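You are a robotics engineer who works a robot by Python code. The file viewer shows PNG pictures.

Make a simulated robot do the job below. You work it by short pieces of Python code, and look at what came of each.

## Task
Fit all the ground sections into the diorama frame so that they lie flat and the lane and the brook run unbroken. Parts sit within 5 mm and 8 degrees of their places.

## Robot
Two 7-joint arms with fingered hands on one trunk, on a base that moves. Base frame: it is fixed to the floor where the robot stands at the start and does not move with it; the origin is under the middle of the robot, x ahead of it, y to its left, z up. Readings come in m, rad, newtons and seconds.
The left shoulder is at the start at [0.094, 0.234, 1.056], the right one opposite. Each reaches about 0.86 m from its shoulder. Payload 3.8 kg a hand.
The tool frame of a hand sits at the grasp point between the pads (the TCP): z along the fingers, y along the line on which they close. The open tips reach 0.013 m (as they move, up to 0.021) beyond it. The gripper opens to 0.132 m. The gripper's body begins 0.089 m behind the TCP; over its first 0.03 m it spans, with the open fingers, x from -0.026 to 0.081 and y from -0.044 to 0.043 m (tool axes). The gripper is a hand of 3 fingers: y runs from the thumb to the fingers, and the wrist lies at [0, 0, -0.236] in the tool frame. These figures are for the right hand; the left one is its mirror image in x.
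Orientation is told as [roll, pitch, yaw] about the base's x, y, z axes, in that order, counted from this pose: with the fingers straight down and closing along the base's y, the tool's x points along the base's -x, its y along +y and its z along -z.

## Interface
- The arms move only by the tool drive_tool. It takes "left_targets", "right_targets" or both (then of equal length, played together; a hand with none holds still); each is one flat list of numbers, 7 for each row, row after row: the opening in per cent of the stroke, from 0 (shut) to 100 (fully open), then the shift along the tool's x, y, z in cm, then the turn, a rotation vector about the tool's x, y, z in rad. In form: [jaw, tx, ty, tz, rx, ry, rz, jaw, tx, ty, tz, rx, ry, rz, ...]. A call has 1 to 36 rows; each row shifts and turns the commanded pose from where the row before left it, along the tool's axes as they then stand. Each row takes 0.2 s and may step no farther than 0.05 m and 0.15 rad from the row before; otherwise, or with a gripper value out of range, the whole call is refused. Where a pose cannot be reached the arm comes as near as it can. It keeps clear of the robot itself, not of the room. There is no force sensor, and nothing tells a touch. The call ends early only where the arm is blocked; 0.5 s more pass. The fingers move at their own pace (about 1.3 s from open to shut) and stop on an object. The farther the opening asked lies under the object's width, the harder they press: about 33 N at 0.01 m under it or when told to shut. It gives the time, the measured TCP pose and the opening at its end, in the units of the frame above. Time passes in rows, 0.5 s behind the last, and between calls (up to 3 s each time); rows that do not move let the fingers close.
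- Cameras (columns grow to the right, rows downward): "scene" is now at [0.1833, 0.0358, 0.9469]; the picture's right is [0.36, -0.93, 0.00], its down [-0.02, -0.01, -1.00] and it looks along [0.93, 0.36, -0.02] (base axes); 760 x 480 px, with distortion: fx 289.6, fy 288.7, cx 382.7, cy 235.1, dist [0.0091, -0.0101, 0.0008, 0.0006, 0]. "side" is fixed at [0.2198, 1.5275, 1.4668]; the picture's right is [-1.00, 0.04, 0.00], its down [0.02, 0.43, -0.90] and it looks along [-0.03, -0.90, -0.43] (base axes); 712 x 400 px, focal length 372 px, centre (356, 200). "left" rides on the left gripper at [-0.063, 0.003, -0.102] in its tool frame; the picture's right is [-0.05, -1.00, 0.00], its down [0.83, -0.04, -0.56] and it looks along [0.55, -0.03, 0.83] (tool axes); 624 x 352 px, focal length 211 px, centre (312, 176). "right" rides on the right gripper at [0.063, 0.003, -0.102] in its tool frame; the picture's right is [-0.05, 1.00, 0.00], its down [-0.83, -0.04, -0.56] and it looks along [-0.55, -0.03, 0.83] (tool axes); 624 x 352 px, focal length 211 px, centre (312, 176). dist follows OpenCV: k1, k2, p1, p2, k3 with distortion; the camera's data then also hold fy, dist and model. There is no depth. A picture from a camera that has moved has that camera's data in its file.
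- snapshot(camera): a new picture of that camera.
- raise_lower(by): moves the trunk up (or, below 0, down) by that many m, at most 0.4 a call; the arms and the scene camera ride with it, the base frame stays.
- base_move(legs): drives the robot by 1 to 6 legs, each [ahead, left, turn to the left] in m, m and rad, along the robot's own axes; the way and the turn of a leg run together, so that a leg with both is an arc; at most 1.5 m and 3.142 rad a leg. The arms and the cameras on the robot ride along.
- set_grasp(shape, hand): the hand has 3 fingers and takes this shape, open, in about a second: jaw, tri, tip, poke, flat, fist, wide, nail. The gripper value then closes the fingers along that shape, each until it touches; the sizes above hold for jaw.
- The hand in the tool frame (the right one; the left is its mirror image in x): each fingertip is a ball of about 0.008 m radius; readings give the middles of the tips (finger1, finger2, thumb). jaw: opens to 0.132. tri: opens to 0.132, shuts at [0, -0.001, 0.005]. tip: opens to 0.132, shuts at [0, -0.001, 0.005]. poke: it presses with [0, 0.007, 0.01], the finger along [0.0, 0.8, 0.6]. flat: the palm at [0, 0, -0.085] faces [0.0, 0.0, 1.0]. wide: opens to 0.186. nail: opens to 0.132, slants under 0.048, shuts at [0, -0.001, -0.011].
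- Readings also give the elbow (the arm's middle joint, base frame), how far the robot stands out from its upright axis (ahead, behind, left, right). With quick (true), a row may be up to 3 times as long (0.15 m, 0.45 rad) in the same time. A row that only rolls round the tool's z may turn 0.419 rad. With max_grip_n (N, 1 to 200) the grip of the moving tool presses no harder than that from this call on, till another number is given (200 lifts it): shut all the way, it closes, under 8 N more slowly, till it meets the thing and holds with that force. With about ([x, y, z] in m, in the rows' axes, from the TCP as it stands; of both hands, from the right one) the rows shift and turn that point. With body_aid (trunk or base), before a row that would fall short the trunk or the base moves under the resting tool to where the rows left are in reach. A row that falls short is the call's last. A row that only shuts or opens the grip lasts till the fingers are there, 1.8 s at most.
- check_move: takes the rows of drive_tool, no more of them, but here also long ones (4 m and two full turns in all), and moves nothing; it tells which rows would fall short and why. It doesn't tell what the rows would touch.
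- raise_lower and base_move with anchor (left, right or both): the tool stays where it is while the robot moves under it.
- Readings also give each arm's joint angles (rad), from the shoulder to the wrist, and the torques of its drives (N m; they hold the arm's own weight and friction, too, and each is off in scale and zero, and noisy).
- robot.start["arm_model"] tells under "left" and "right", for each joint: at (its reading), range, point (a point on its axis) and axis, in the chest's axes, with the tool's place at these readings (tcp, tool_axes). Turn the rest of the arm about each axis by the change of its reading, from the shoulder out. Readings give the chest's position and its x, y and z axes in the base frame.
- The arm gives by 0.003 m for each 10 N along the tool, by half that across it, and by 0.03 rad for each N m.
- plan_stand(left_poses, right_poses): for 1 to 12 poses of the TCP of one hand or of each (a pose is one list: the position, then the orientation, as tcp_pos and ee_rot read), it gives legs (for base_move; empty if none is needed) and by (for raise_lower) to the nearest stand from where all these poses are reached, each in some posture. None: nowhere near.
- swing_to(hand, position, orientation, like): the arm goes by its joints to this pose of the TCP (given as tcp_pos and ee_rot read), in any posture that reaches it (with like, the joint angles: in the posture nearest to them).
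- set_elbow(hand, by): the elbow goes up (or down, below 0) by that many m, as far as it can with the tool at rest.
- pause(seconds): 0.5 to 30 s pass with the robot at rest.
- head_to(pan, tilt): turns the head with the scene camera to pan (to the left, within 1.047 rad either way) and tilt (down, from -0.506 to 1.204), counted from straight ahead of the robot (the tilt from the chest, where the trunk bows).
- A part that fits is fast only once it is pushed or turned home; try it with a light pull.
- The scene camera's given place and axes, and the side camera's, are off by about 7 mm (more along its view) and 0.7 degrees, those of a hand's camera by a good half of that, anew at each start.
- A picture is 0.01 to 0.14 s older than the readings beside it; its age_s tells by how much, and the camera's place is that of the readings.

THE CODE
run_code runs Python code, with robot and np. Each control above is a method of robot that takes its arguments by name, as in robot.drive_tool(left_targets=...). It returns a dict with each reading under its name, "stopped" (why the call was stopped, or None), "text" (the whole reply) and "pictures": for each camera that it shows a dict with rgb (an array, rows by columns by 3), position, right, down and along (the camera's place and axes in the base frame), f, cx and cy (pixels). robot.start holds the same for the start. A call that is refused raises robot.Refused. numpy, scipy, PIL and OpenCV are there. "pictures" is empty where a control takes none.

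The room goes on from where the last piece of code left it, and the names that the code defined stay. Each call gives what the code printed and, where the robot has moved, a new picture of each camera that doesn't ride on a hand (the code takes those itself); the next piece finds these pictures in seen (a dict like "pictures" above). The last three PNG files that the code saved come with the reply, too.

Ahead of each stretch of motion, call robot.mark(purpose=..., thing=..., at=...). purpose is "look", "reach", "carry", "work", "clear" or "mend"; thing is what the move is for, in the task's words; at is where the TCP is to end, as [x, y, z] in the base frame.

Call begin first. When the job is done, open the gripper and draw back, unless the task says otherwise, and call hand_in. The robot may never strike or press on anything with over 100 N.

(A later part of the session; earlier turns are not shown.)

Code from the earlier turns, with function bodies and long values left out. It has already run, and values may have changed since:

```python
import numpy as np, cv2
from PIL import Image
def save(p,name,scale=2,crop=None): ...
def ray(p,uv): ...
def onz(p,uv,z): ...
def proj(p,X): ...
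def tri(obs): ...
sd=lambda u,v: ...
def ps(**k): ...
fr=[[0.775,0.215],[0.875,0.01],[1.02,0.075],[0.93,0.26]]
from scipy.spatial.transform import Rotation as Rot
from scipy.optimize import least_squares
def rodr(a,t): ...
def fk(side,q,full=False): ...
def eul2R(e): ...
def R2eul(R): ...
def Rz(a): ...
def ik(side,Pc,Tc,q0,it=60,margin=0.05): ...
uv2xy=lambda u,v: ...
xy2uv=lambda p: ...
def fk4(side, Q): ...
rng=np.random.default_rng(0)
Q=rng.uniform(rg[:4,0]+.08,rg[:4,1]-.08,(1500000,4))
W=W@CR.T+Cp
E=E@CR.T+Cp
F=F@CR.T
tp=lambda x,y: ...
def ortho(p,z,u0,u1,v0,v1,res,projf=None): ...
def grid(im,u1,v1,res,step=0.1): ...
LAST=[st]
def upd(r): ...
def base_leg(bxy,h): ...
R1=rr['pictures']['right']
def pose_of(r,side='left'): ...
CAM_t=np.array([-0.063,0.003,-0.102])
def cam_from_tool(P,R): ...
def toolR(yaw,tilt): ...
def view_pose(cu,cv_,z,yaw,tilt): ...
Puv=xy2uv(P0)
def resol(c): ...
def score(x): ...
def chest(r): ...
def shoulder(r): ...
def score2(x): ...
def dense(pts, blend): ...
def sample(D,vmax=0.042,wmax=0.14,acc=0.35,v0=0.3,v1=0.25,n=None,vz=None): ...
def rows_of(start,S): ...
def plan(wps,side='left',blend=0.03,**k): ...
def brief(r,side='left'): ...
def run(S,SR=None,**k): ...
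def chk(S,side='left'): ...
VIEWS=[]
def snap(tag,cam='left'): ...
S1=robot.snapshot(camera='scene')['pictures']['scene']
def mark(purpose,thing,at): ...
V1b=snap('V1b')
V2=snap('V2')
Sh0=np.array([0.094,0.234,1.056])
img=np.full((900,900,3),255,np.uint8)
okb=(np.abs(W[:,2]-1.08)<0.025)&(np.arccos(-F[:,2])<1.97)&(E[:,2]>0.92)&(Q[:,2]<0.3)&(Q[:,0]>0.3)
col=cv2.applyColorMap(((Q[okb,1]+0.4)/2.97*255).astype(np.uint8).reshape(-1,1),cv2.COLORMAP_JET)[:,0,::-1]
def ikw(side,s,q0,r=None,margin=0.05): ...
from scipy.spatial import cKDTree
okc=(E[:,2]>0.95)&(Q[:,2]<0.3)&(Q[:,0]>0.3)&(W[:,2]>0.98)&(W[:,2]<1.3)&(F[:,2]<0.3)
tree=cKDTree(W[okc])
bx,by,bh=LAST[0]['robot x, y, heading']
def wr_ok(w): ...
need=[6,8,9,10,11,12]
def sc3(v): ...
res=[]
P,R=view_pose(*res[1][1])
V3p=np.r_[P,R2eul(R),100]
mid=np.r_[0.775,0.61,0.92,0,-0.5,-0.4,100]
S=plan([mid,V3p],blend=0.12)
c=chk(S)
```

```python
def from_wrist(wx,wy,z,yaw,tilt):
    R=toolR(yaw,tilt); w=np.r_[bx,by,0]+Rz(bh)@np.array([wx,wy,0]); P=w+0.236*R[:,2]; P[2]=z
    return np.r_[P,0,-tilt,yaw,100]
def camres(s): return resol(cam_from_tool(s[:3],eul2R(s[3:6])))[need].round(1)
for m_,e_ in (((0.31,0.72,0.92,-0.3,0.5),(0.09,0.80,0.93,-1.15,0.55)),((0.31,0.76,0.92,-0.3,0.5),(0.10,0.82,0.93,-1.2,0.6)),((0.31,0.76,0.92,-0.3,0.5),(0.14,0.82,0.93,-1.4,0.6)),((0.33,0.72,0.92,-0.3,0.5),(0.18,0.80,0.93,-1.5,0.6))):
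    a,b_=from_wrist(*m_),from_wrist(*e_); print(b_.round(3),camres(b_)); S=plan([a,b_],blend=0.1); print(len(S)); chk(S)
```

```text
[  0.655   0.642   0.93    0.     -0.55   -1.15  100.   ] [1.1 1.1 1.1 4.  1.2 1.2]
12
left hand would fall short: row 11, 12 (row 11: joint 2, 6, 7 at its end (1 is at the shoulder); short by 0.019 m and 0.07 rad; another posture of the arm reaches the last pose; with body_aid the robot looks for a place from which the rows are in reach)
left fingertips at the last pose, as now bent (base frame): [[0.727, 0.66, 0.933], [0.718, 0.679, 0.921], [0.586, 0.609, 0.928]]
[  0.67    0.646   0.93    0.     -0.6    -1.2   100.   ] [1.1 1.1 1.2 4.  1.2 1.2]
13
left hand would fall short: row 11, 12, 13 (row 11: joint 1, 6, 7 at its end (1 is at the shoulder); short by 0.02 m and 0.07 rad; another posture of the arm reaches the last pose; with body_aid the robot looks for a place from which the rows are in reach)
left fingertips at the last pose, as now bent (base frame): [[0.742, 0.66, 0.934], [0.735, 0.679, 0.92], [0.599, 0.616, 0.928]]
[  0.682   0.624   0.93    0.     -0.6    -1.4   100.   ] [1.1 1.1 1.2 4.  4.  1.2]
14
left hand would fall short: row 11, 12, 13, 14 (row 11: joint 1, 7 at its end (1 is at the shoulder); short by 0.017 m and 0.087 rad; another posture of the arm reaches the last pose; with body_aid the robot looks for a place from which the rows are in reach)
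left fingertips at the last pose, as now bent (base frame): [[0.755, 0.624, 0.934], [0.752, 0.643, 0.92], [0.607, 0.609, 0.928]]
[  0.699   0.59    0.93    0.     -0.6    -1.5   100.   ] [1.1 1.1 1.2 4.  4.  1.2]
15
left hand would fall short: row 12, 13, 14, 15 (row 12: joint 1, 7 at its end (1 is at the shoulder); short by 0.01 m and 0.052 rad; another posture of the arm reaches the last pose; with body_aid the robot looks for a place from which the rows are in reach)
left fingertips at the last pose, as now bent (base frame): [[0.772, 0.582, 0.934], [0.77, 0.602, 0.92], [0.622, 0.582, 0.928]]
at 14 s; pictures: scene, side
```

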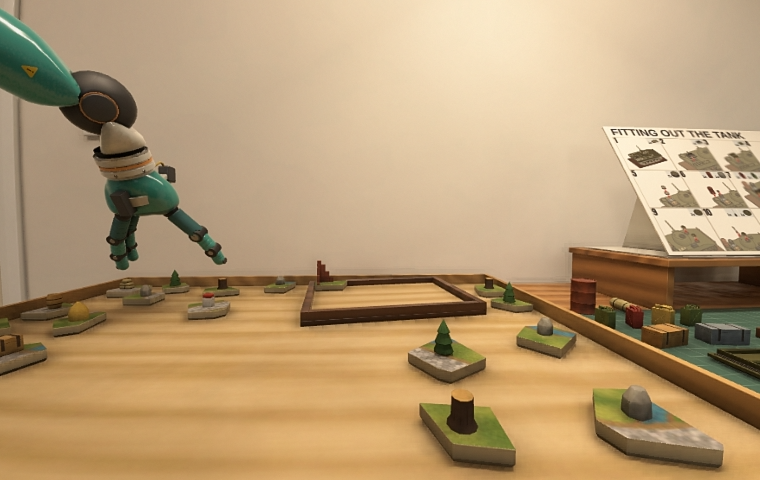

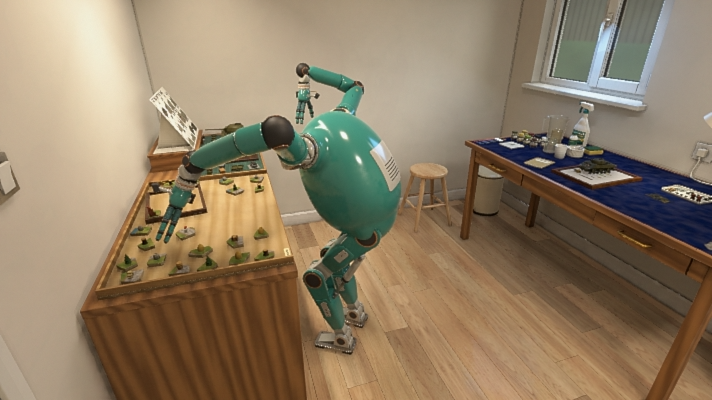

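```python
def sc4(v):
    s=from_wrist(*v); rs=resol(cam_from_tool(s[:3],eul2R(s[3:6])))[need]
    return np.mean(rs**2)+0.35*abs(v[3]-0.28)
out=[]
for y0,y1 in((0.3,1.0),(1.0,1.7),(1.7,2.2),(2.2,2.8),(2.8,3.4)):
    lo4=np.array([0.28,0.48,0.885,y0,-0.3]);hi4=np.array([0.4,0.74,1.0,y1,0.7]); best=None
    for k in range(2000):
        v=rng.uniform(lo4,hi4) if k<700 else np.clip(best[1]+rng.normal(size=5)*[.02,.02,.01,.1,.08]*rng.choice([.3,1]),lo4,hi4)
        s=sc4(v)
        if best is None or s<best[0]: best=(s,v)
    s=from_wrist(*best[1]); out.append(s); print(round(best[0],2),best[1].round(3),camres(s),s.round(3)); S=plan([s]); print(len(S)); chk(S)
```

```text
3.22 [0.28  0.604 0.954 0.3   0.323] [1.4 1.6 1.8 1.8 2.1 2.1] [  0.784   0.526   0.954   0.     -0.323   0.3   100.   ]
4
every row is in reach
left fingertips at the last pose, as now bent (base frame): [[0.773, 0.6, 0.954], [0.751, 0.593, 0.946], [0.806, 0.454, 0.951]]
6.3 [0.281 0.526 0.885 1.638 0.359] [0.8 0.8 4.  0.9 4.  0.9] [  0.68    0.513   0.885   0.     -0.359   1.638 100.   ]
12
every row is in reach
left fingertips at the last pose, as now bent (base frame): [[0.604, 0.521, 0.886], [0.605, 0.498, 0.877], [0.753, 0.519, 0.882]]
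3.88 [0.348 0.52  0.885 1.837 0.555] [0.9 0.9 4.  0.9 0.9 0.9] [  0.713   0.522   0.885   0.     -0.555   1.837 100.   ]
13
every row is in reach
left fingertips at the last pose, as now bent (base frame): [[0.637, 0.514, 0.888], [0.643, 0.494, 0.875], [0.784, 0.543, 0.882]]
4.01 [0.334 0.583 0.885 2.2   0.564] [0.9 0.9 4.  0.9 0.9 0.9] [  0.68    0.567   0.885   0.     -0.564   2.2   100.   ]
16
every row is in reach
left fingertips at the last pose, as now bent (base frame): [[0.612, 0.533, 0.888], [0.624, 0.517, 0.875], [0.739, 0.612, 0.883]]
1.94 [0.28  0.653 0.887 3.323 0.609] [0.9 0.9 0.9 0.9 0.9 1. ] [  0.597   0.525   0.887   0.     -0.609   3.323 100.   ]
24
every row is in reach
left fingertips at the last pose, as now bent (base frame): [[0.597, 0.45, 0.891], [0.616, 0.453, 0.877], [0.58, 0.598, 0.885]]
at 14 s; pictures: scene, side
```

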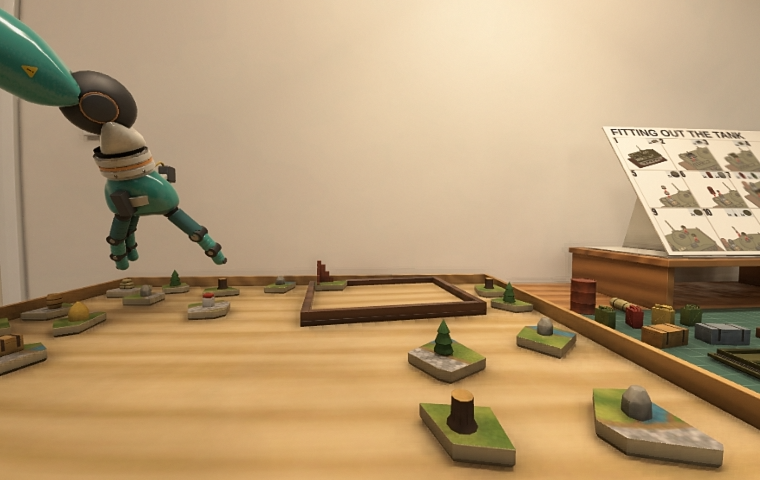

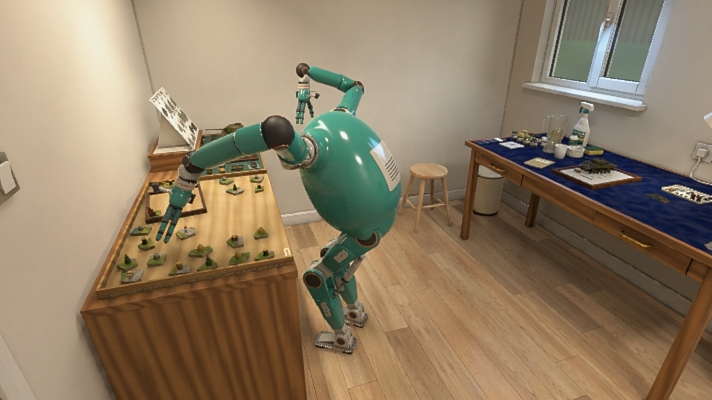

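```python
V3p=out[2].copy(); V3p[2]=0.89
mark('look','ground sections',V3p)
r=run(plan([V3p])); V3=snap('V3'); save(V3,'v3.png',2.5)
```

```text
t 16.7 stopped None tcp [0.7116, 0.5215, 0.8927] [0.002, -0.559, 1.836] err mm [-1.8 -0.1  2.7] rot [0.003 0.003 0.   ] open 0.1318 q [1.452, 2.251, -1.253, 1.998, -1.595, 1.613, 0.817]
at 17 s; pictures: scene, side, v3.png
```

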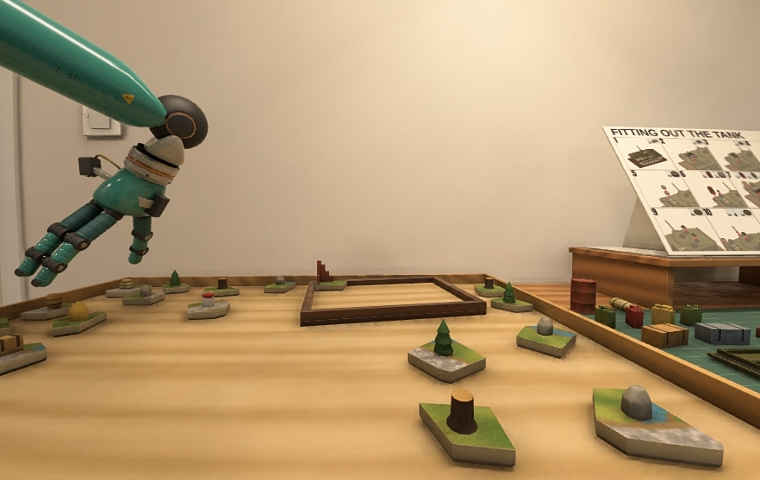

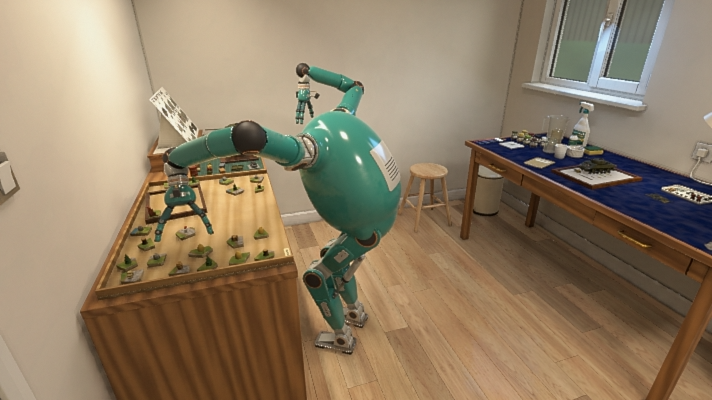

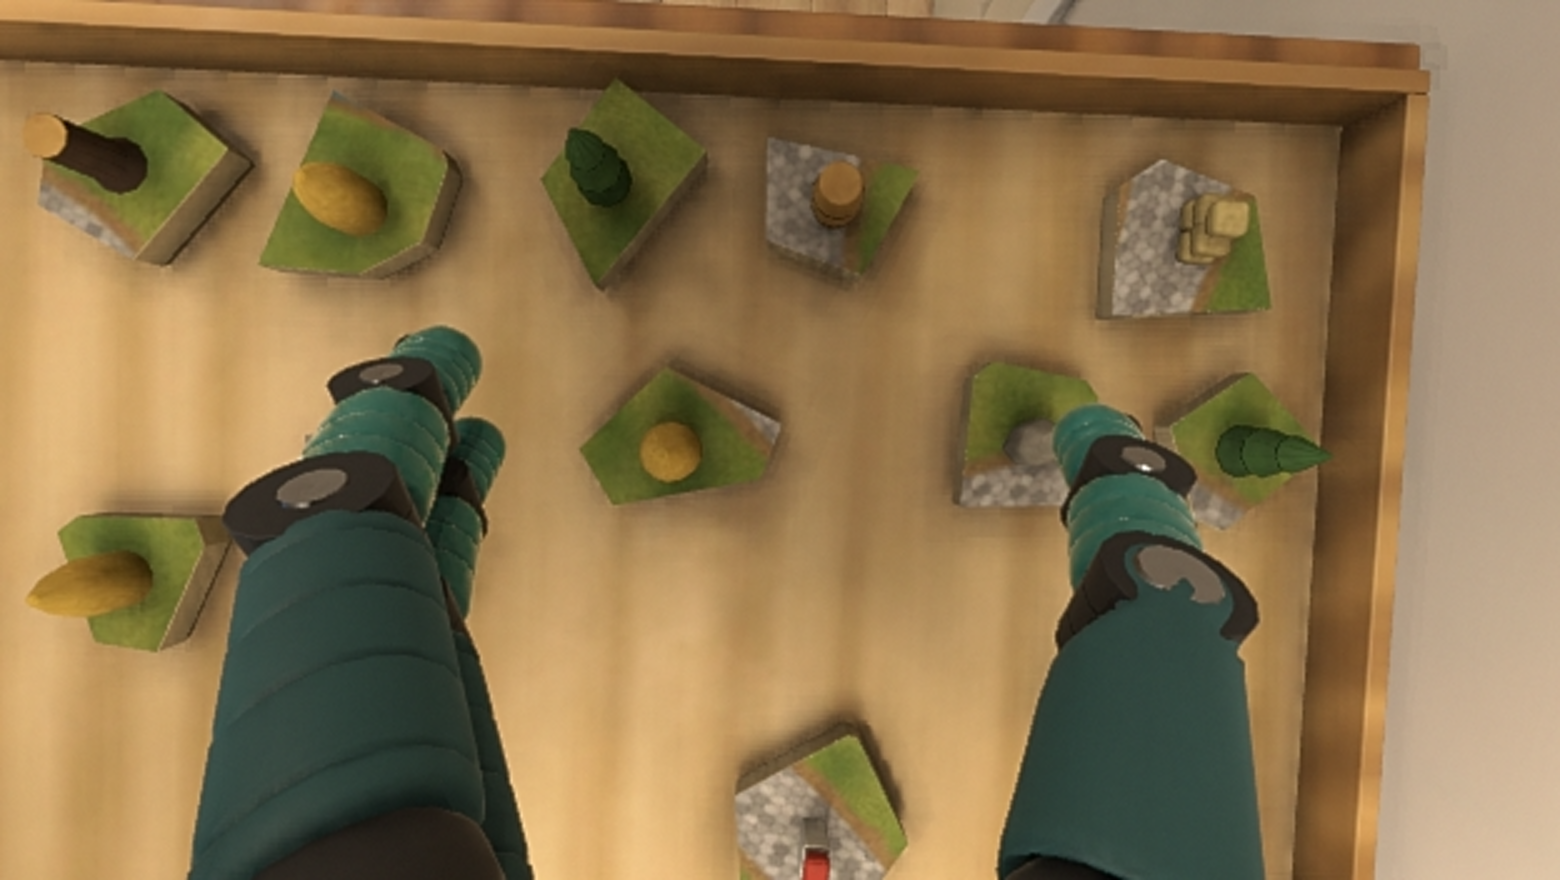

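```python
import pickle
def crop(p,c,h=45,sc=6):
    im=p['rgb']; M=np.array([[1/sc,0,c[0]-h],[0,1/sc,c[1]-h]],float)
    return cv2.warpAffine(im,M,(2*h*sc,2*h*sc),flags=cv2.INTER_CUBIC|cv2.WARP_INVERSE_MAP)
a=[crop(V2,(148,60)),crop(V2,(465,52)),crop(V3,(58,70))]; b=[crop(V3,(145,75)),crop(V1b,(240,78)),crop(V2,(390,212))]
Image.fromarray(np.vstack([np.hstack(a),np.hstack(b)])).save('z.png')
save(S1,'sc.png',4,(390,270,750,480))
```

```text
at 17 s; pictures: z.png, sc.png
```

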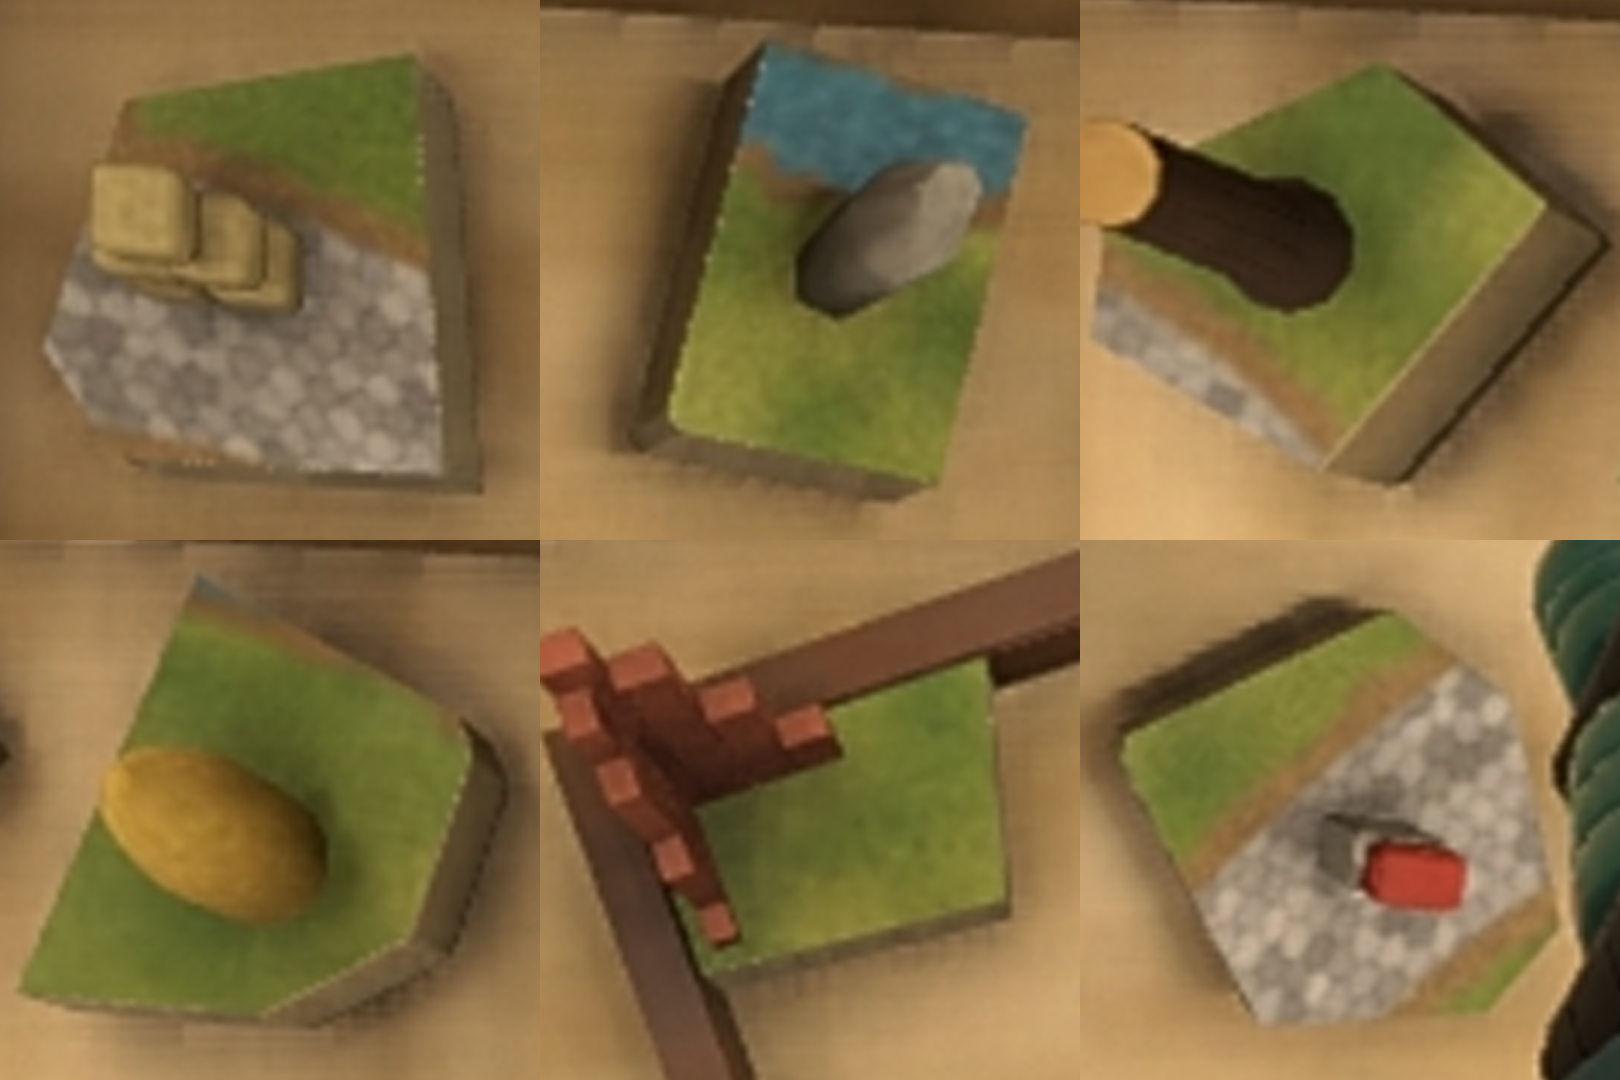

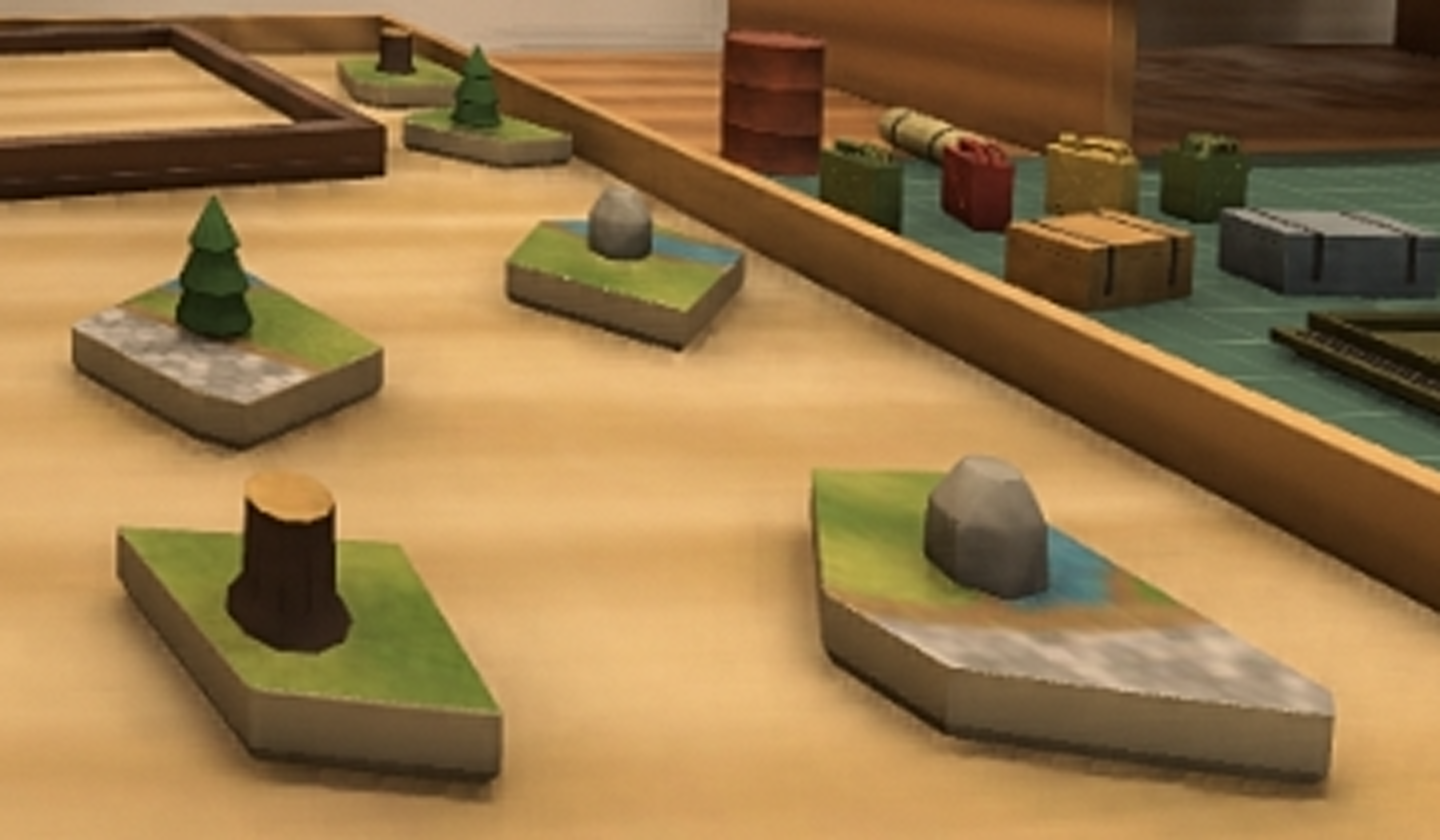

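```python
def Rc_of(p):
    M=np.stack([p['right'],p['down'],p['along']],1); u_,_,vt=np.linalg.svd(M); return u_@vt
ts=[];Rs=[]
for p in VIEWS:
    P,R=pose_of(p['read']); ts.append(R.T@(p['position']-P)); Rs.append(R.T@Rc_of(p))
print(np.round(ts,4)); CAM_R=Rot.from_matrix(Rs).mean().as_matrix(); print(CAM_R.T.round(4),[Rot.from_matrix(CAM_R.T@x).as_rotvec().round(4) for x in Rs])
def tool_meas(p):
    P,R=pose_of(p['read']); R2=Rc_of(p)@CAM_R.T; Rm=Rot.from_matrix([R,R2]).mean().as_matrix()
    return (P+p['position']-Rm@CAM_t)/2,Rm
def mkcam(P,R,he,f=210.9):
    Rc=R@CAM_R@Rot.from_rotvec(he[3:6]).as_matrix()
    return dict(position=P+R@(CAM_t+he[:3]),right=Rc[:,0],down=Rc[:,1],along=Rc[:,2],f=f,cx=311.5,cy=175.5)
VN={p['tag']:p for p in VIEWS}
obs={ # name: {view:(x,y)} in 2.5x (L1: 2x) pictures
'14a':{'V1':(719,144),'V1b':(1348,273)},'14b':{'V1':(829,202),'V1b':(1411,370)},'14c':{'V1':(791,257),'V1b':(1346,397)},
'15a':{'V1':(916,413),'V1b':(1367,581)},'15b':{'V1':(987,434),'V1b':(1419,633)},'15c':{'V1':(972,570),'V1b':(1343,733)},'15d':{'V1':(865,556),'V1b':(1270,672)},
'16a':{'V1':(724,677),'L1':(885,30)},'16b':{'V1':(845,733),'L1':(943,86)},'16c':{'V1':(694,826),'L1':(833,128)},
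'0a':{'V1b':(301,124),'V2':(1146,38)},'0b':{'V1b':(402,126),'V2':(1254,67)},'0c':{'V1b':(408,258),'V2':(1215,220)},'0d':{'V1b':(303,261),'V2':(1103,196)},
'1a':{'V1b':(101,258),'V2':(878,134)},'1b':{'V1b':(218,315),'V2':(989,231)},'1c':{'V1b':(95,390),'V2':(828,287)},'1d':{'V1b':(47,322),'V2':(801,198)},
'3a':{'V2':(432,62),'V3':(1271,309)},'3b':{'V2':(443,237),'V3':(1112,317)},'3c':{'V2':(278,186),'V3':(1162,159)},'3d':{'V2':(312,80),'V3':(1255,196)},
'7a':{'V2':(566,577),'V3':(781,424)},'7b':{'V2':(622,596),'V3':(761,477)},'7c':{'V2':(646,737),'V3':(614,506)},'7d':{'V2':(593,770),'V3':(580,450)},'7e':{'V2':(511,688),'V3':(667,366)},
'5a':{'V2':(993,448),'V3':(906,845),'L1':(355,107)},'5b':{'V2':(881,502),'V3':(851,733)},'5c':{'V2':(938,620),'V3':(736,797)},
'Ffr':{'V1':(710,346),'V1b':(1265,429)},'Ffl':{'V1b':(668,648),'V2':(1396,731),'L1':(597,104)},'Fbl':{'V1b':(491,166),'V2':(1369,139)}}
vt_=['L1','V1','V1b','V2','V3']; TM={t:tool_meas(VN[t]) for t in vt_}
names=list(obs); O2={n:{t:(np.array(q)+.5)/(2 if t=='L1' else 2.5)-.5 for t,q in o.items()} for n,o in obs.items()}
X0=np.array([onz(VN[list(O2[n])[0]],list(O2[n].values())[0],0.815)[0,:2] for n in names])
def cams_of(x): return {t:mkcam(TM[t][0]+x[8+6*i:11+6*i],Rot.from_rotvec(x[11+6*i:14+6*i]).as_matrix()@TM[t][1],x[:6]) for i,t in enumerate(vt_)}
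def resid(x):
    cs=cams_of(x); X=x[38:].reshape(-1,2); out=[]
    for n,q in zip(names,X):
        for t,uv in O2[n].items(): out.append((proj(cs[t],np.r_[q,x[7] if n[0]=='F' else x[6]])[0]-uv)/0.6)
    return np.r_[np.concatenate(out),x[:3]/0.004,x[3:6]/0.007,(x[8:38].reshape(-1,6)/[8e-4,8e-4,8e-4,1.5e-3,1.5e-3,1.5e-3]).ravel()]
sol=least_squares(resid,np.r_[np.zeros(6),0.815,0.818,np.zeros(30),X0.ravel()],loss='soft_l1',x_scale=0.001)
x=sol.x; sd_=np.sqrt(np.diag(np.linalg.inv(sol.jac.T@sol.jac)))
print('he',(x[:6]*1000).round(1),(sd_[:8]*1000).round(1),'z',x[6:8]); print((x[8:38].reshape(-1,6)*1000).round(1)); print('rms',np.sqrt(np.mean(sol.fun[:-36]**2))*0.6,np.abs(sol.fun[:-36]).max()*.6)
HE=x[:6].copy(); ZT=x[6]; ZF=x[7]; CS=cams_of(x)
for t in vt_: CS[t]['rgb']=VN[t]['rgb']
```

```text
[[-0.0611  0.0042 -0.1009]
 [-0.0632  0.0013 -0.1023]
 [-0.0635  0.002  -0.1014]
 [-0.0623  0.002  -0.1019]
 [-0.0631  0.0021 -0.1016]
 [-0.061   0.0024 -0.1013]]
[[-5.160e-02 -9.987e-01  3.000e-04]
 [ 8.307e-01 -4.310e-02 -5.551e-01]
 [ 5.543e-01 -2.840e-02  8.318e-01]] [array([-0.0011, -0.0004, -0.0011]), array([-0.0007, -0.0012, -0.0016]), array([-0.0001, -0.0005,  0.0007]), array([0.0008, 0.0011, 0.0027]), array([ 0.0007,  0.0004, -0.0007]), array([0.0003, 0.0007, 0.    ])]
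he [-0.5 -0.4  2.4 -0.9 -3.5 -2.6] [1.5 1.2 2.1 2.4 1.9 3.  2.6 2.7] z [0.81964826 0.82799344]
[[ 0.2  0.2  1.9  0.3 -0.4  0.9]
 [ 0.2  0.5 -0.   0.1 -0.1 -0.1]
 [-0.4 -0.5 -0.  -0.6  0.3 -0.3]
 [ 0.6 -0.9 -0.2  0.4  0.1 -1.1]
 [-0.6  0.4 -0.6 -0.   0.2  0.6]]
rms 0.7089191442876545 5.8630981258340285
at 17 s; pictures: none, as the robot has not moved
```

```python
def orth(p,c,z,half=0.05,res=0.00025,ang=0.0):
    n=int(round(2*half/res)); g=(half-(np.arange(n)+.5)*res)
    A,B=np.meshgrid(g,g,indexing='ij'); e1=np.array([np.cos(ang),np.sin(ang)]); e2=np.array([-e1[1],e1[0]])
    X=np.concatenate([np.array(c[:2])+A[...,None]*e1+B[...,None]*e2,np.full((n,n,1),z)],-1).reshape(-1,3)
    px=proj(p,X).astype(np.float32).reshape(n,n,2)
    return cv2.remap(p['rgb'],px[...,0],px[...,1],cv2.INTER_CUBIC)
def o2p(c,X,half=0.05,res=0.00025): X=np.atleast_2d(X); return np.stack([(half-(X[:,1]-c[1]))/res-.5,(half-(X[:,0]-c[0]))/res-.5],1)
def p2o(c,px,half=0.05,res=0.00025): px=np.atleast_2d(np.array(px,float)); return np.stack([c[0]+half-(px[:,1]+.5)*res,c[1]+half-(px[:,0]+.5)*res],1)
def polyl(im,px,col=(255,0,0),closed=True,th=1): cv2.polylines(im,[np.round(px*16).astype(np.int32)],closed,col,th,cv2.LINE_AA,4)
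R1c=dict(R1); R1c['cx']=311.5;R1c['cy']=175.5; CS['R1']=R1c
clicks={0:('V2',[(1146,38),(1254,67),(1215,220),(1103,196)]),1:('V2',[(878,134),(989,231),(828,287),(801,198)]),
2:('V2',[(585,3),(671,111),(660,143),(562,174),(501,81)]),3:('V2',[(432,62),(443,237),(302,226),(278,186),(312,80)]),
4:('V2',[(530,251),(620,266),(644,282),(645,395),(515,382),(497,364),(513,265)]),5:('V2',[(993,448),(1040,480),(1062,578),(1030,615),(938,620),(881,502)]),
6:('V3',[(768,137),(917,171),(860,275),(767,238)]),7:('V3',[(667,366),(781,424),(761,477),(614,506),(580,450)]),8:('V3',[(617,78),(706,153),(600,286),(541,179)]),
9:('L1',[(420,345),(452,347),(469,377),(437,397),(408,378)]),10:('V3',[(335,92),(445,151),(450,176),(422,238),(362,275),(260,265)]),
11:('V3',[(76,516),(193,517),(205,545),(156,651),(98,641),(58,533)]),12:('V3',[(160,90),(226,148),(137,258),(39,203),(48,150)]),
13:('V1b',[(1362,45),(1388,160),(1370,182),(1293,203),(1268,175),(1265,82)]),14:('V1',[(719,144),(829,202),(790,259),(694,246),(688,228)]),
15:('V1',[(916,413),(987,434),(972,570),(865,556),(864,456)]),16:('V1',[(724,677),(845,733),(815,842),(780,846),(694,826)]),
17:('L1',[(1107,78),(1117,150),(1100,168),(1035,183),(1024,165),(1055,100)]),18:('L1',[(924,198),(937,240),(893,256),(863,226)]),
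19:('V1b',[(675,132),(683,232),(557,263),(528,180)])}
PG={i:onz(CS[t],(np.array(q)+.5)/(2 if t=='L1' else 2.5)-.5,ZT)[:,:2] for i,(t,q) in clicks.items()}
CT={i:PG[i].mean(0) for i in PG}
def tile(i,t,draw=True):
    im=orth(CS[t],CT[i],ZT).copy()
    if draw:
        for k,q in enumerate(o2p(CT[i],PG[i])): cv2.circle(im,tuple(np.round(q).astype(int)),2,(255,0,0),-1); cv2.putText(im,str(k),tuple(np.round(q+[4,-4]).astype(int)),0,0.45,(255,0,255),1)
    cv2.putText(im,'%d %s'%(i,t),(5,20),0,0.7,(0,0,255),2); return im
def mosaic(ims,nc,name):
    while len(ims)%nc: ims=ims+[np.zeros_like(ims[0])]
    Image.fromarray(np.vstack([np.hstack(ims[k:k+nc]) for k in range(0,len(ims),nc)])).save(name)
mosaic([tile(i,clicks[i][0]) for i in range(12)],4,'m1.png')
mosaic([tile(i,clicks[i][0]) for i in range(12,20)]+[tile(17,'R1'),tile(18,'R1'),tile(13,'V1'),tile(12,'L1')],4,'m2.png')
```

```text
at 17 s; pictures: m1.png, m2.png
```

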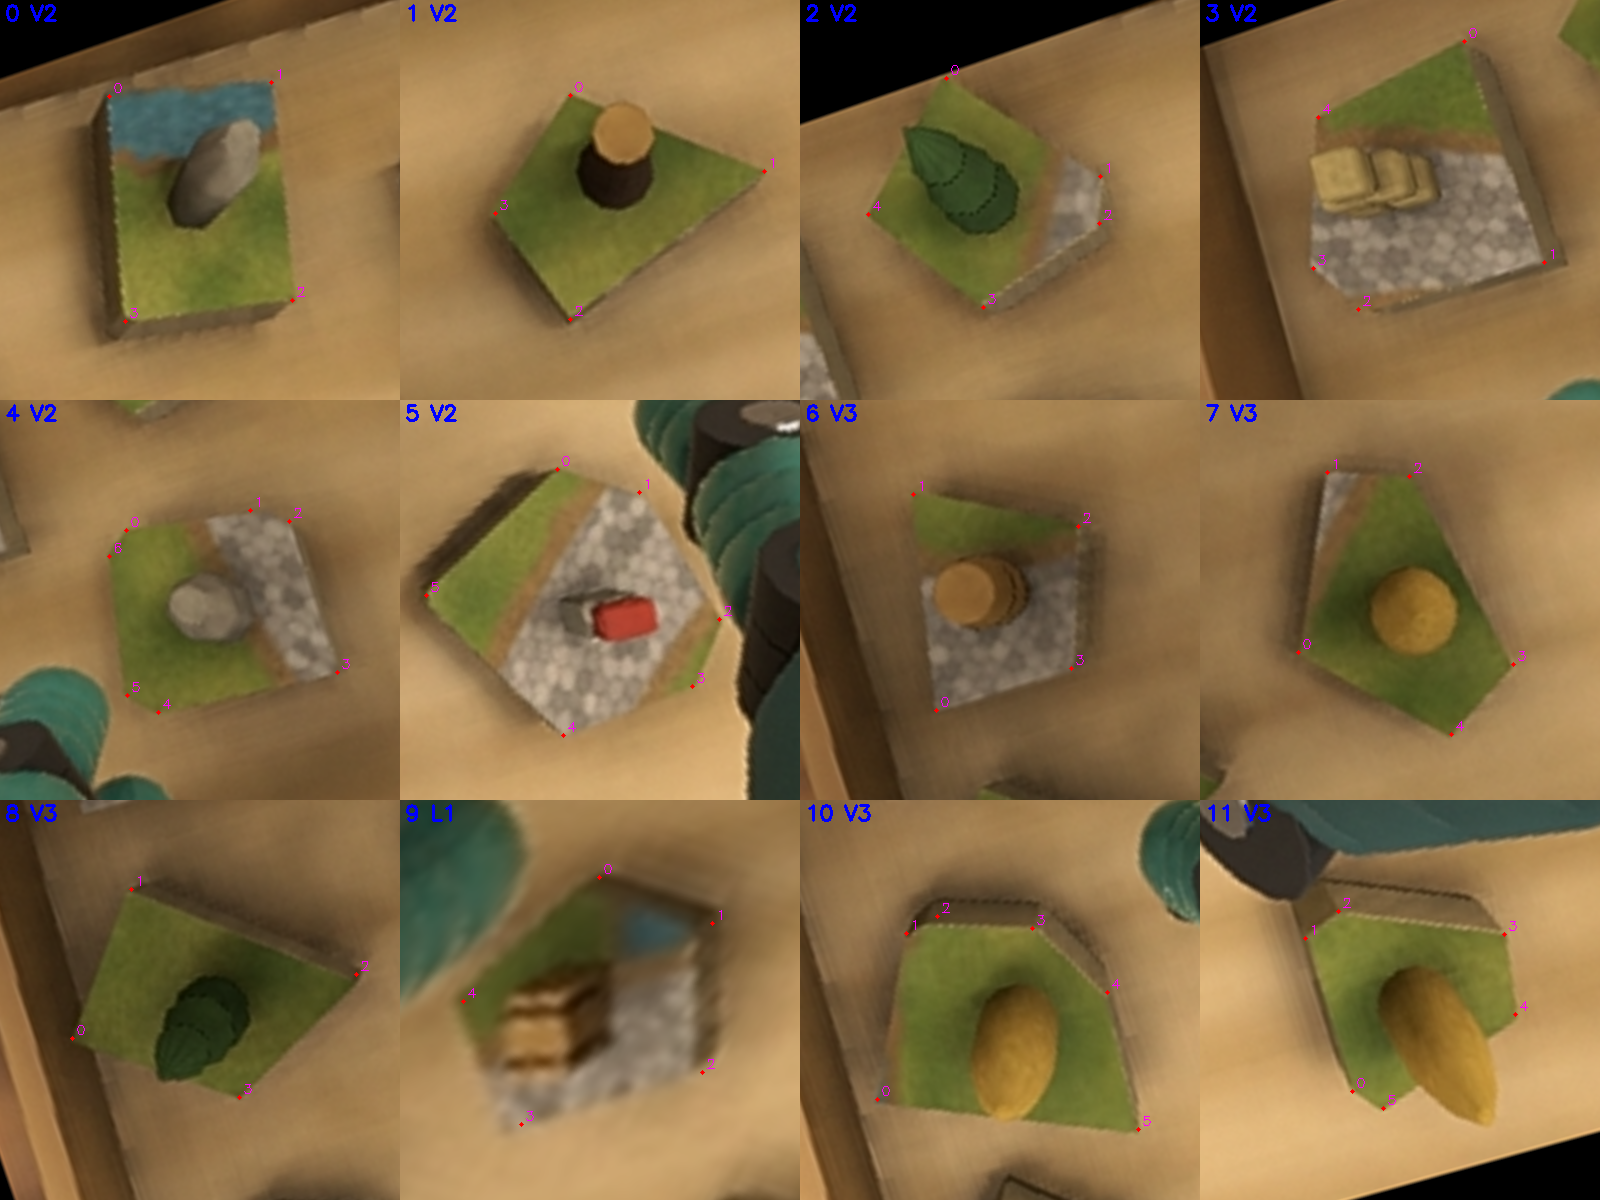

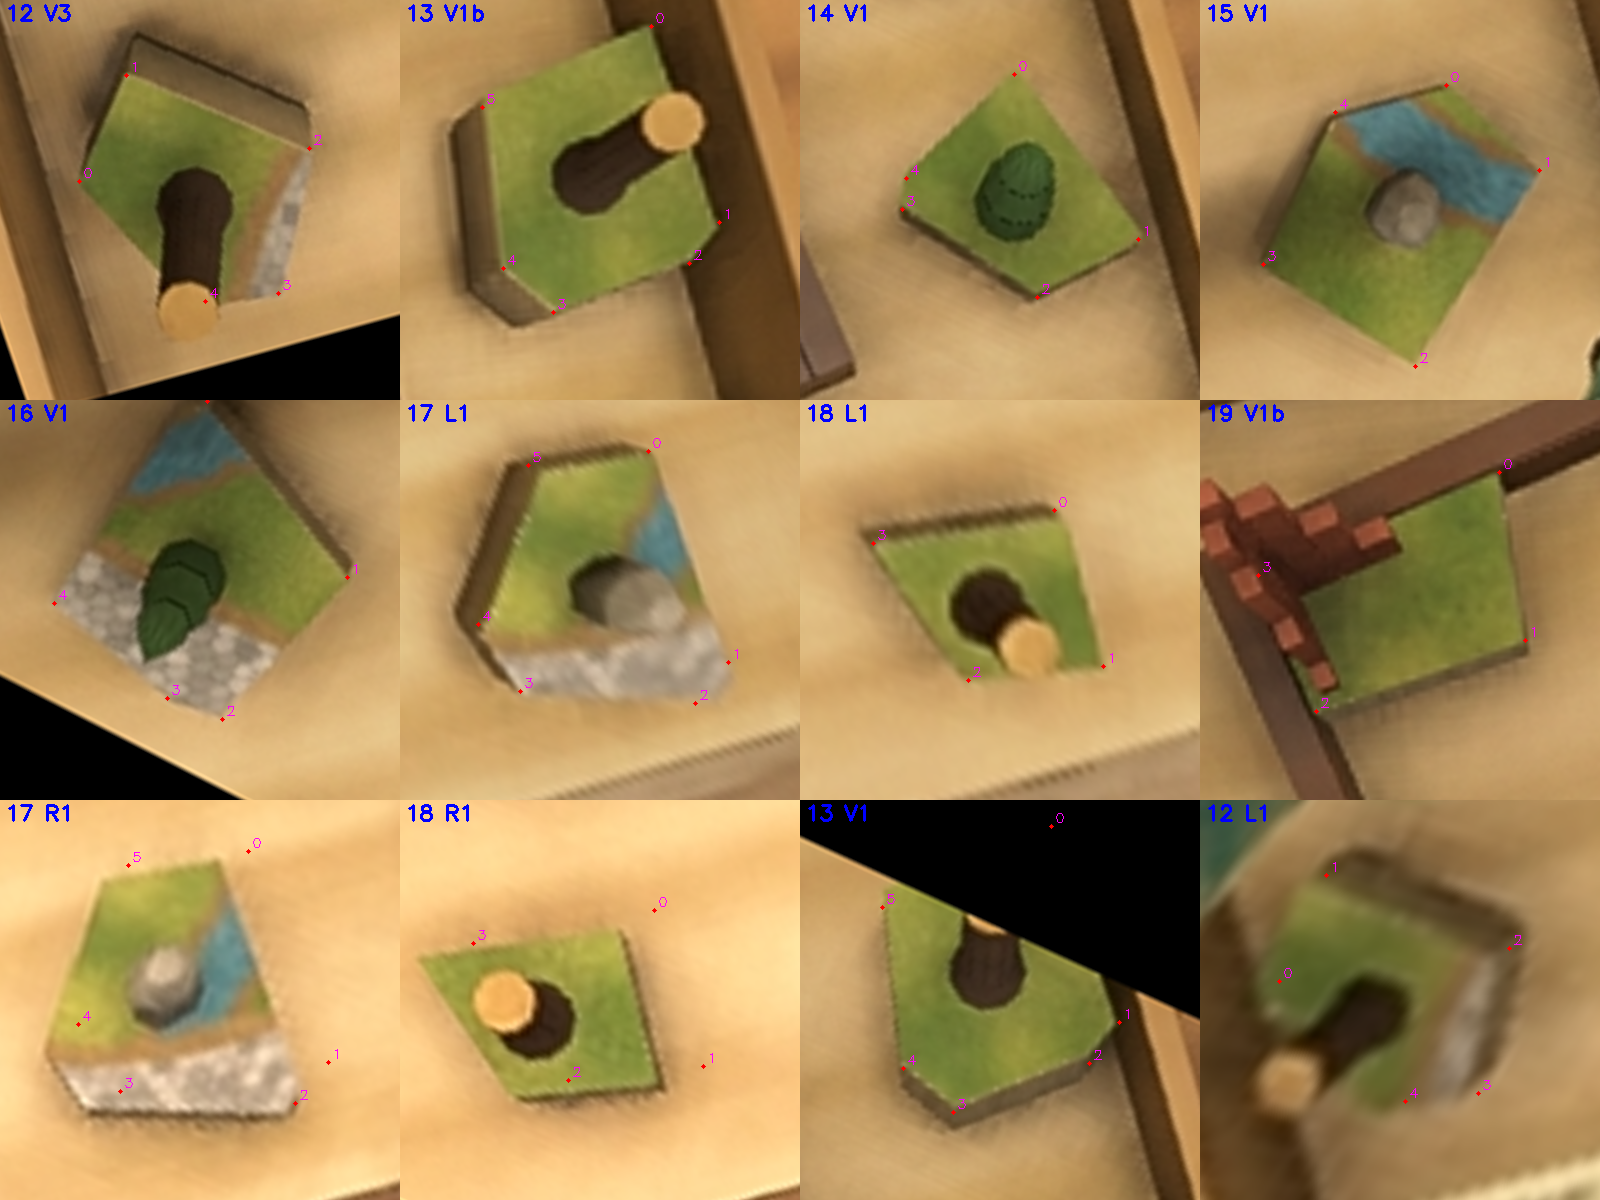

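```python
from scipy.ndimage import map_coordinates, gaussian_filter1d
PG[9]=p2o(CT[9],[(195,92),(298,128),(297,272),(105,335),(58,208)])
PG[10]=p2o(CT[10],[(76,300),(107,135),(118,126),(233,128),(307,193),(339,330)])
PG[17]=p2o(CT[17],[(248,53),(333,280),(322,303),(120,291),(85,228),(135,70)])
PG[18]=p2o(CT[18],[(262,120),(303,268),(168,282),(73,143)])
PG[12][4]=p2o(CT[12],[(189,312)])[0]
kpx={0:(205,192),1:(216,171),2:(181,197),3:(200,182),4:(218,211),5:(181,214),6:(196,194),7:(213,212),8:(213,212),9:(180,200),10:(217,226),11:(221,207),12:(195,204),13:(190,178),14:(213,204),15:(202,212),16:(188,178),17:(206,192),18:(186,207)}
KN={i:p2o(CT[i],[q])[0] for i,q in kpx.items()}
KIND={0:'rock',1:'stump',2:'tree',3:'bags',4:'rock',5:'stone',6:'barrel',7:'hay',8:'tree',9:'crate',10:'hay',11:'hay',12:'stump',13:'stump',14:'tree',15:'rock',16:'tree',17:'rock',18:'stump'}
KH={'rock':0.021,'stump':0.024,'tree':0.038,'bags':0.022,'stone':0.024,'barrel':0.024,'hay':0.03,'crate':0.022}
def area(P): return 0.5*np.sum(P[:,0]*np.roll(P[:,1],-1)-np.roll(P[:,0],-1)*P[:,1])
def centroid(P):
    Q_=np.roll(P,-1,0); c=P[:,0]*Q_[:,1]-Q_[:,0]*P[:,1]; return ((P+Q_)*c[:,None]).sum(0)/(3*c.sum())
for i in PG:
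    if area(PG[i])<0: PG[i]=PG[i][::-1].copy()
def lab_of(p):
    if 'lab' not in p: p['lab']=cv2.cvtColor(p['rgb'].astype(np.float32)/255,cv2.COLOR_RGB2Lab)
    return p['lab']
def cylmask(c,mask,xy,z0,z1,r,r1=None):
    a=np.linspace(0,2*np.pi,16,endpoint=False); r1=r if r1 is None else r1
    X=np.r_[np.c_[xy[0]+r*np.cos(a),xy[1]+r*np.sin(a),np.full(16,z0)],np.c_[xy[0]+r1*np.cos(a),xy[1]+r1*np.sin(a),np.full(16,z1)]]
    if ((X-c['position'])@c['along']).min()<0.02: return
    px=proj(c,X)
    if np.abs(px).max()<5000: cv2.fillConvexPoly(mask,cv2.convexHull(np.round(px).astype(np.int32)),1)
def knobmask(c,mask,i,xy,z=None):
    z=ZT if z is None else z; k=KIND[i]
    cylmask(c,mask,xy,z,z+KH[k],0.0125 if k in('hay','crate','bags') else 0.0105,{'tree':0.003,'hay':0.007,'crate':0.0125}.get(k,0.009))
OFFS=np.arange(-6,6.01,0.25)
def edge_meas(c,lab,mask,A,B,search=2.5,chunk=7,side_h=0.011,minS=2.0):
    # A->B with the solid on the left (seen from above); returns image points, weights
    if min((A-c['position'])@c['along'],(B-c['position'])@c['along'])<0.02: return []
    a,b=proj(c,np.array([A,B])); L=np.linalg.norm(b-a)
    if L<4.5 or L>3000: return []
    d3=(B-A)/np.linalg.norm(B-A); n3=np.array([d3[1],-d3[0],0]); t=(b-a)/L; n=np.array([t[1],-t[0]])
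    M=(A+B)/2; m=proj(c,np.array([M,M+n3*1e-3,M-[0,0,side_h]]))
    if (m[1]-m[0])@n<0: n=-n
    sw=(m[2]-m[0])@n
    s=np.arange(1.7,L-1.69,1.0); pts=proj(c,A+np.outer(s/L,B-A)) if 'dist' in c else a+s[:,None]*t
    H,Wd=mask.shape; ok_=np.ones(len(s),bool)
    for o in(-2.5,0,2.5):
        q=pts+o*n; ok_&=(q[:,0]>1)&(q[:,0]<Wd-2)&(q[:,1]>1)&(q[:,1]<H-2)
        qi=np.clip(np.round(q).astype(int),0,[Wd-1,H-1]); ok_&=mask[qi[:,1],qi[:,0]]==0
    idx=np.where(ok_)[0]; out=[]
    if len(idx)<2: return []
    for run_ in np.split(idx,np.where(np.diff(idx)>1)[0]+1):
        if len(run_)<2: continue
        for ch in np.array_split(run_,max(1,int(round(len(run_)/chunk)))):
            q=pts[ch][:,None,:]+OFFS[None,:,None]*n
            pr=np.stack([map_coordinates(lab[...,k],[q[...,1],q[...,0]],order=1,mode='nearest').mean(0) for k in range(3)],1)
            g=np.linalg.norm(gaussian_filter1d(pr,2,axis=0,order=1)*4*[0.6,1.6,1.2],axis=1)
            pk=[k for k in range(1,len(g)-1) if g[k]>=g[k-1] and g[k]>g[k+1] and abs(OFFS[k])<=search and g[k]>minS]
            if not pk: continue
            k=max(pk,key=lambda k:g[k]*np.exp(-0.5*(OFFS[k]/(search*0.6))**2))
            o=OFFS[k]+0.25*0.5*(g[k-1]-g[k+1])/(g[k-1]-2*g[k]+g[k+1])
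            w=np.sqrt(len(ch)/7)*min(1,g[k]/6)*(0.4 if 0.3<sw<2.5 else 1)
            out.append((pts[ch].mean(0)+o*n,w,sw))
    return out
def line_res(c,A,B,uv_ray):
    # signed distance (px) of measured rays from the lines A-B; + is outside
    N=np.cross(A-c['position'],B-c['position']); Nc=np.stack([N@c['right'],N@c['down'],N@c['along']],1)
    return c['f']*np.sum(Nc*uv_ray,1)/np.linalg.norm(Nc[:,:2],axis=1)
def nray(c,uv):
    d=ray(c,uv); return np.stack([d@c['right'],d@c['down'],d@c['along']],1)/(d@c['along'])[:,None]
Fo={n:x[38:].reshape(-1,2)[names.index(n)] for n in('Ffr','Ffl','Fbl')}
ey=Fo['Ffl']-Fo['Ffr']; ex=Fo['Fbl']-Fo['Ffl']; print(np.linalg.norm(ey),np.linalg.norm(ex),np.arctan2(ex[1],ex[0]),np.arctan2(-ey[0],ey[1]))
FRP=np.r_[(Fo['Fbl']+Fo['Ffr'])/2,np.arctan2(-ey[0],ey[1]),np.linalg.norm(ex)/2-0.01,np.linalg.norm(ey)/2-0.01,0.01]
def frame_polys(f):
    Rm=Rz(f[2])[:2,:2]; sg=np.array([[1,1],[-1,1],[-1,-1],[1,-1.]])
    return (sg*(f[3:5]+f[5]))@Rm.T+f[:2],((sg*f[3:5])@Rm.T+f[:2])[::-1]
PG[19][np.argmin(np.linalg.norm(PG[19]-Fo['Fbl'],axis=1))]=frame_polys(FRP)[1][3]
# right camera and scene camera: first rough shifts
CS['R1']['position']=R1['position']+np.array([0.0045,-0.0105,0])
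S1c=dict(S1); S1c['cx']=S1['cx']; CS['S1']=S1c
def overlay(t,sc=2.5,pg=None):
    c=CS[t]; im=cv2.resize(c['rgb'],None,fx=sc,fy=sc,interpolation=cv2.INTER_CUBIC)
    for P,z in [(P,ZT) for P in (pg or PG).values()]+[(P,ZF) for P in frame_polys(FRP)]:
        X=np.c_[P,np.full(len(P),z)]
        if ((X-c['position'])@c['along']).min()>0.02: polyl(im,(proj(c,X)+.5)*sc-.5)
    return im
Image.fromarray(overlay('R1')).save('a.png');Image.fromarray(overlay('S1',2)).save('b.png');Image.fromarray(overlay('L1')).save('c.png')
```

```text
0.27045102765555484 0.21138216336158397 0.42061648769528176 0.4154669894991498
at 17 s; pictures: a.png, b.png, c.png
```

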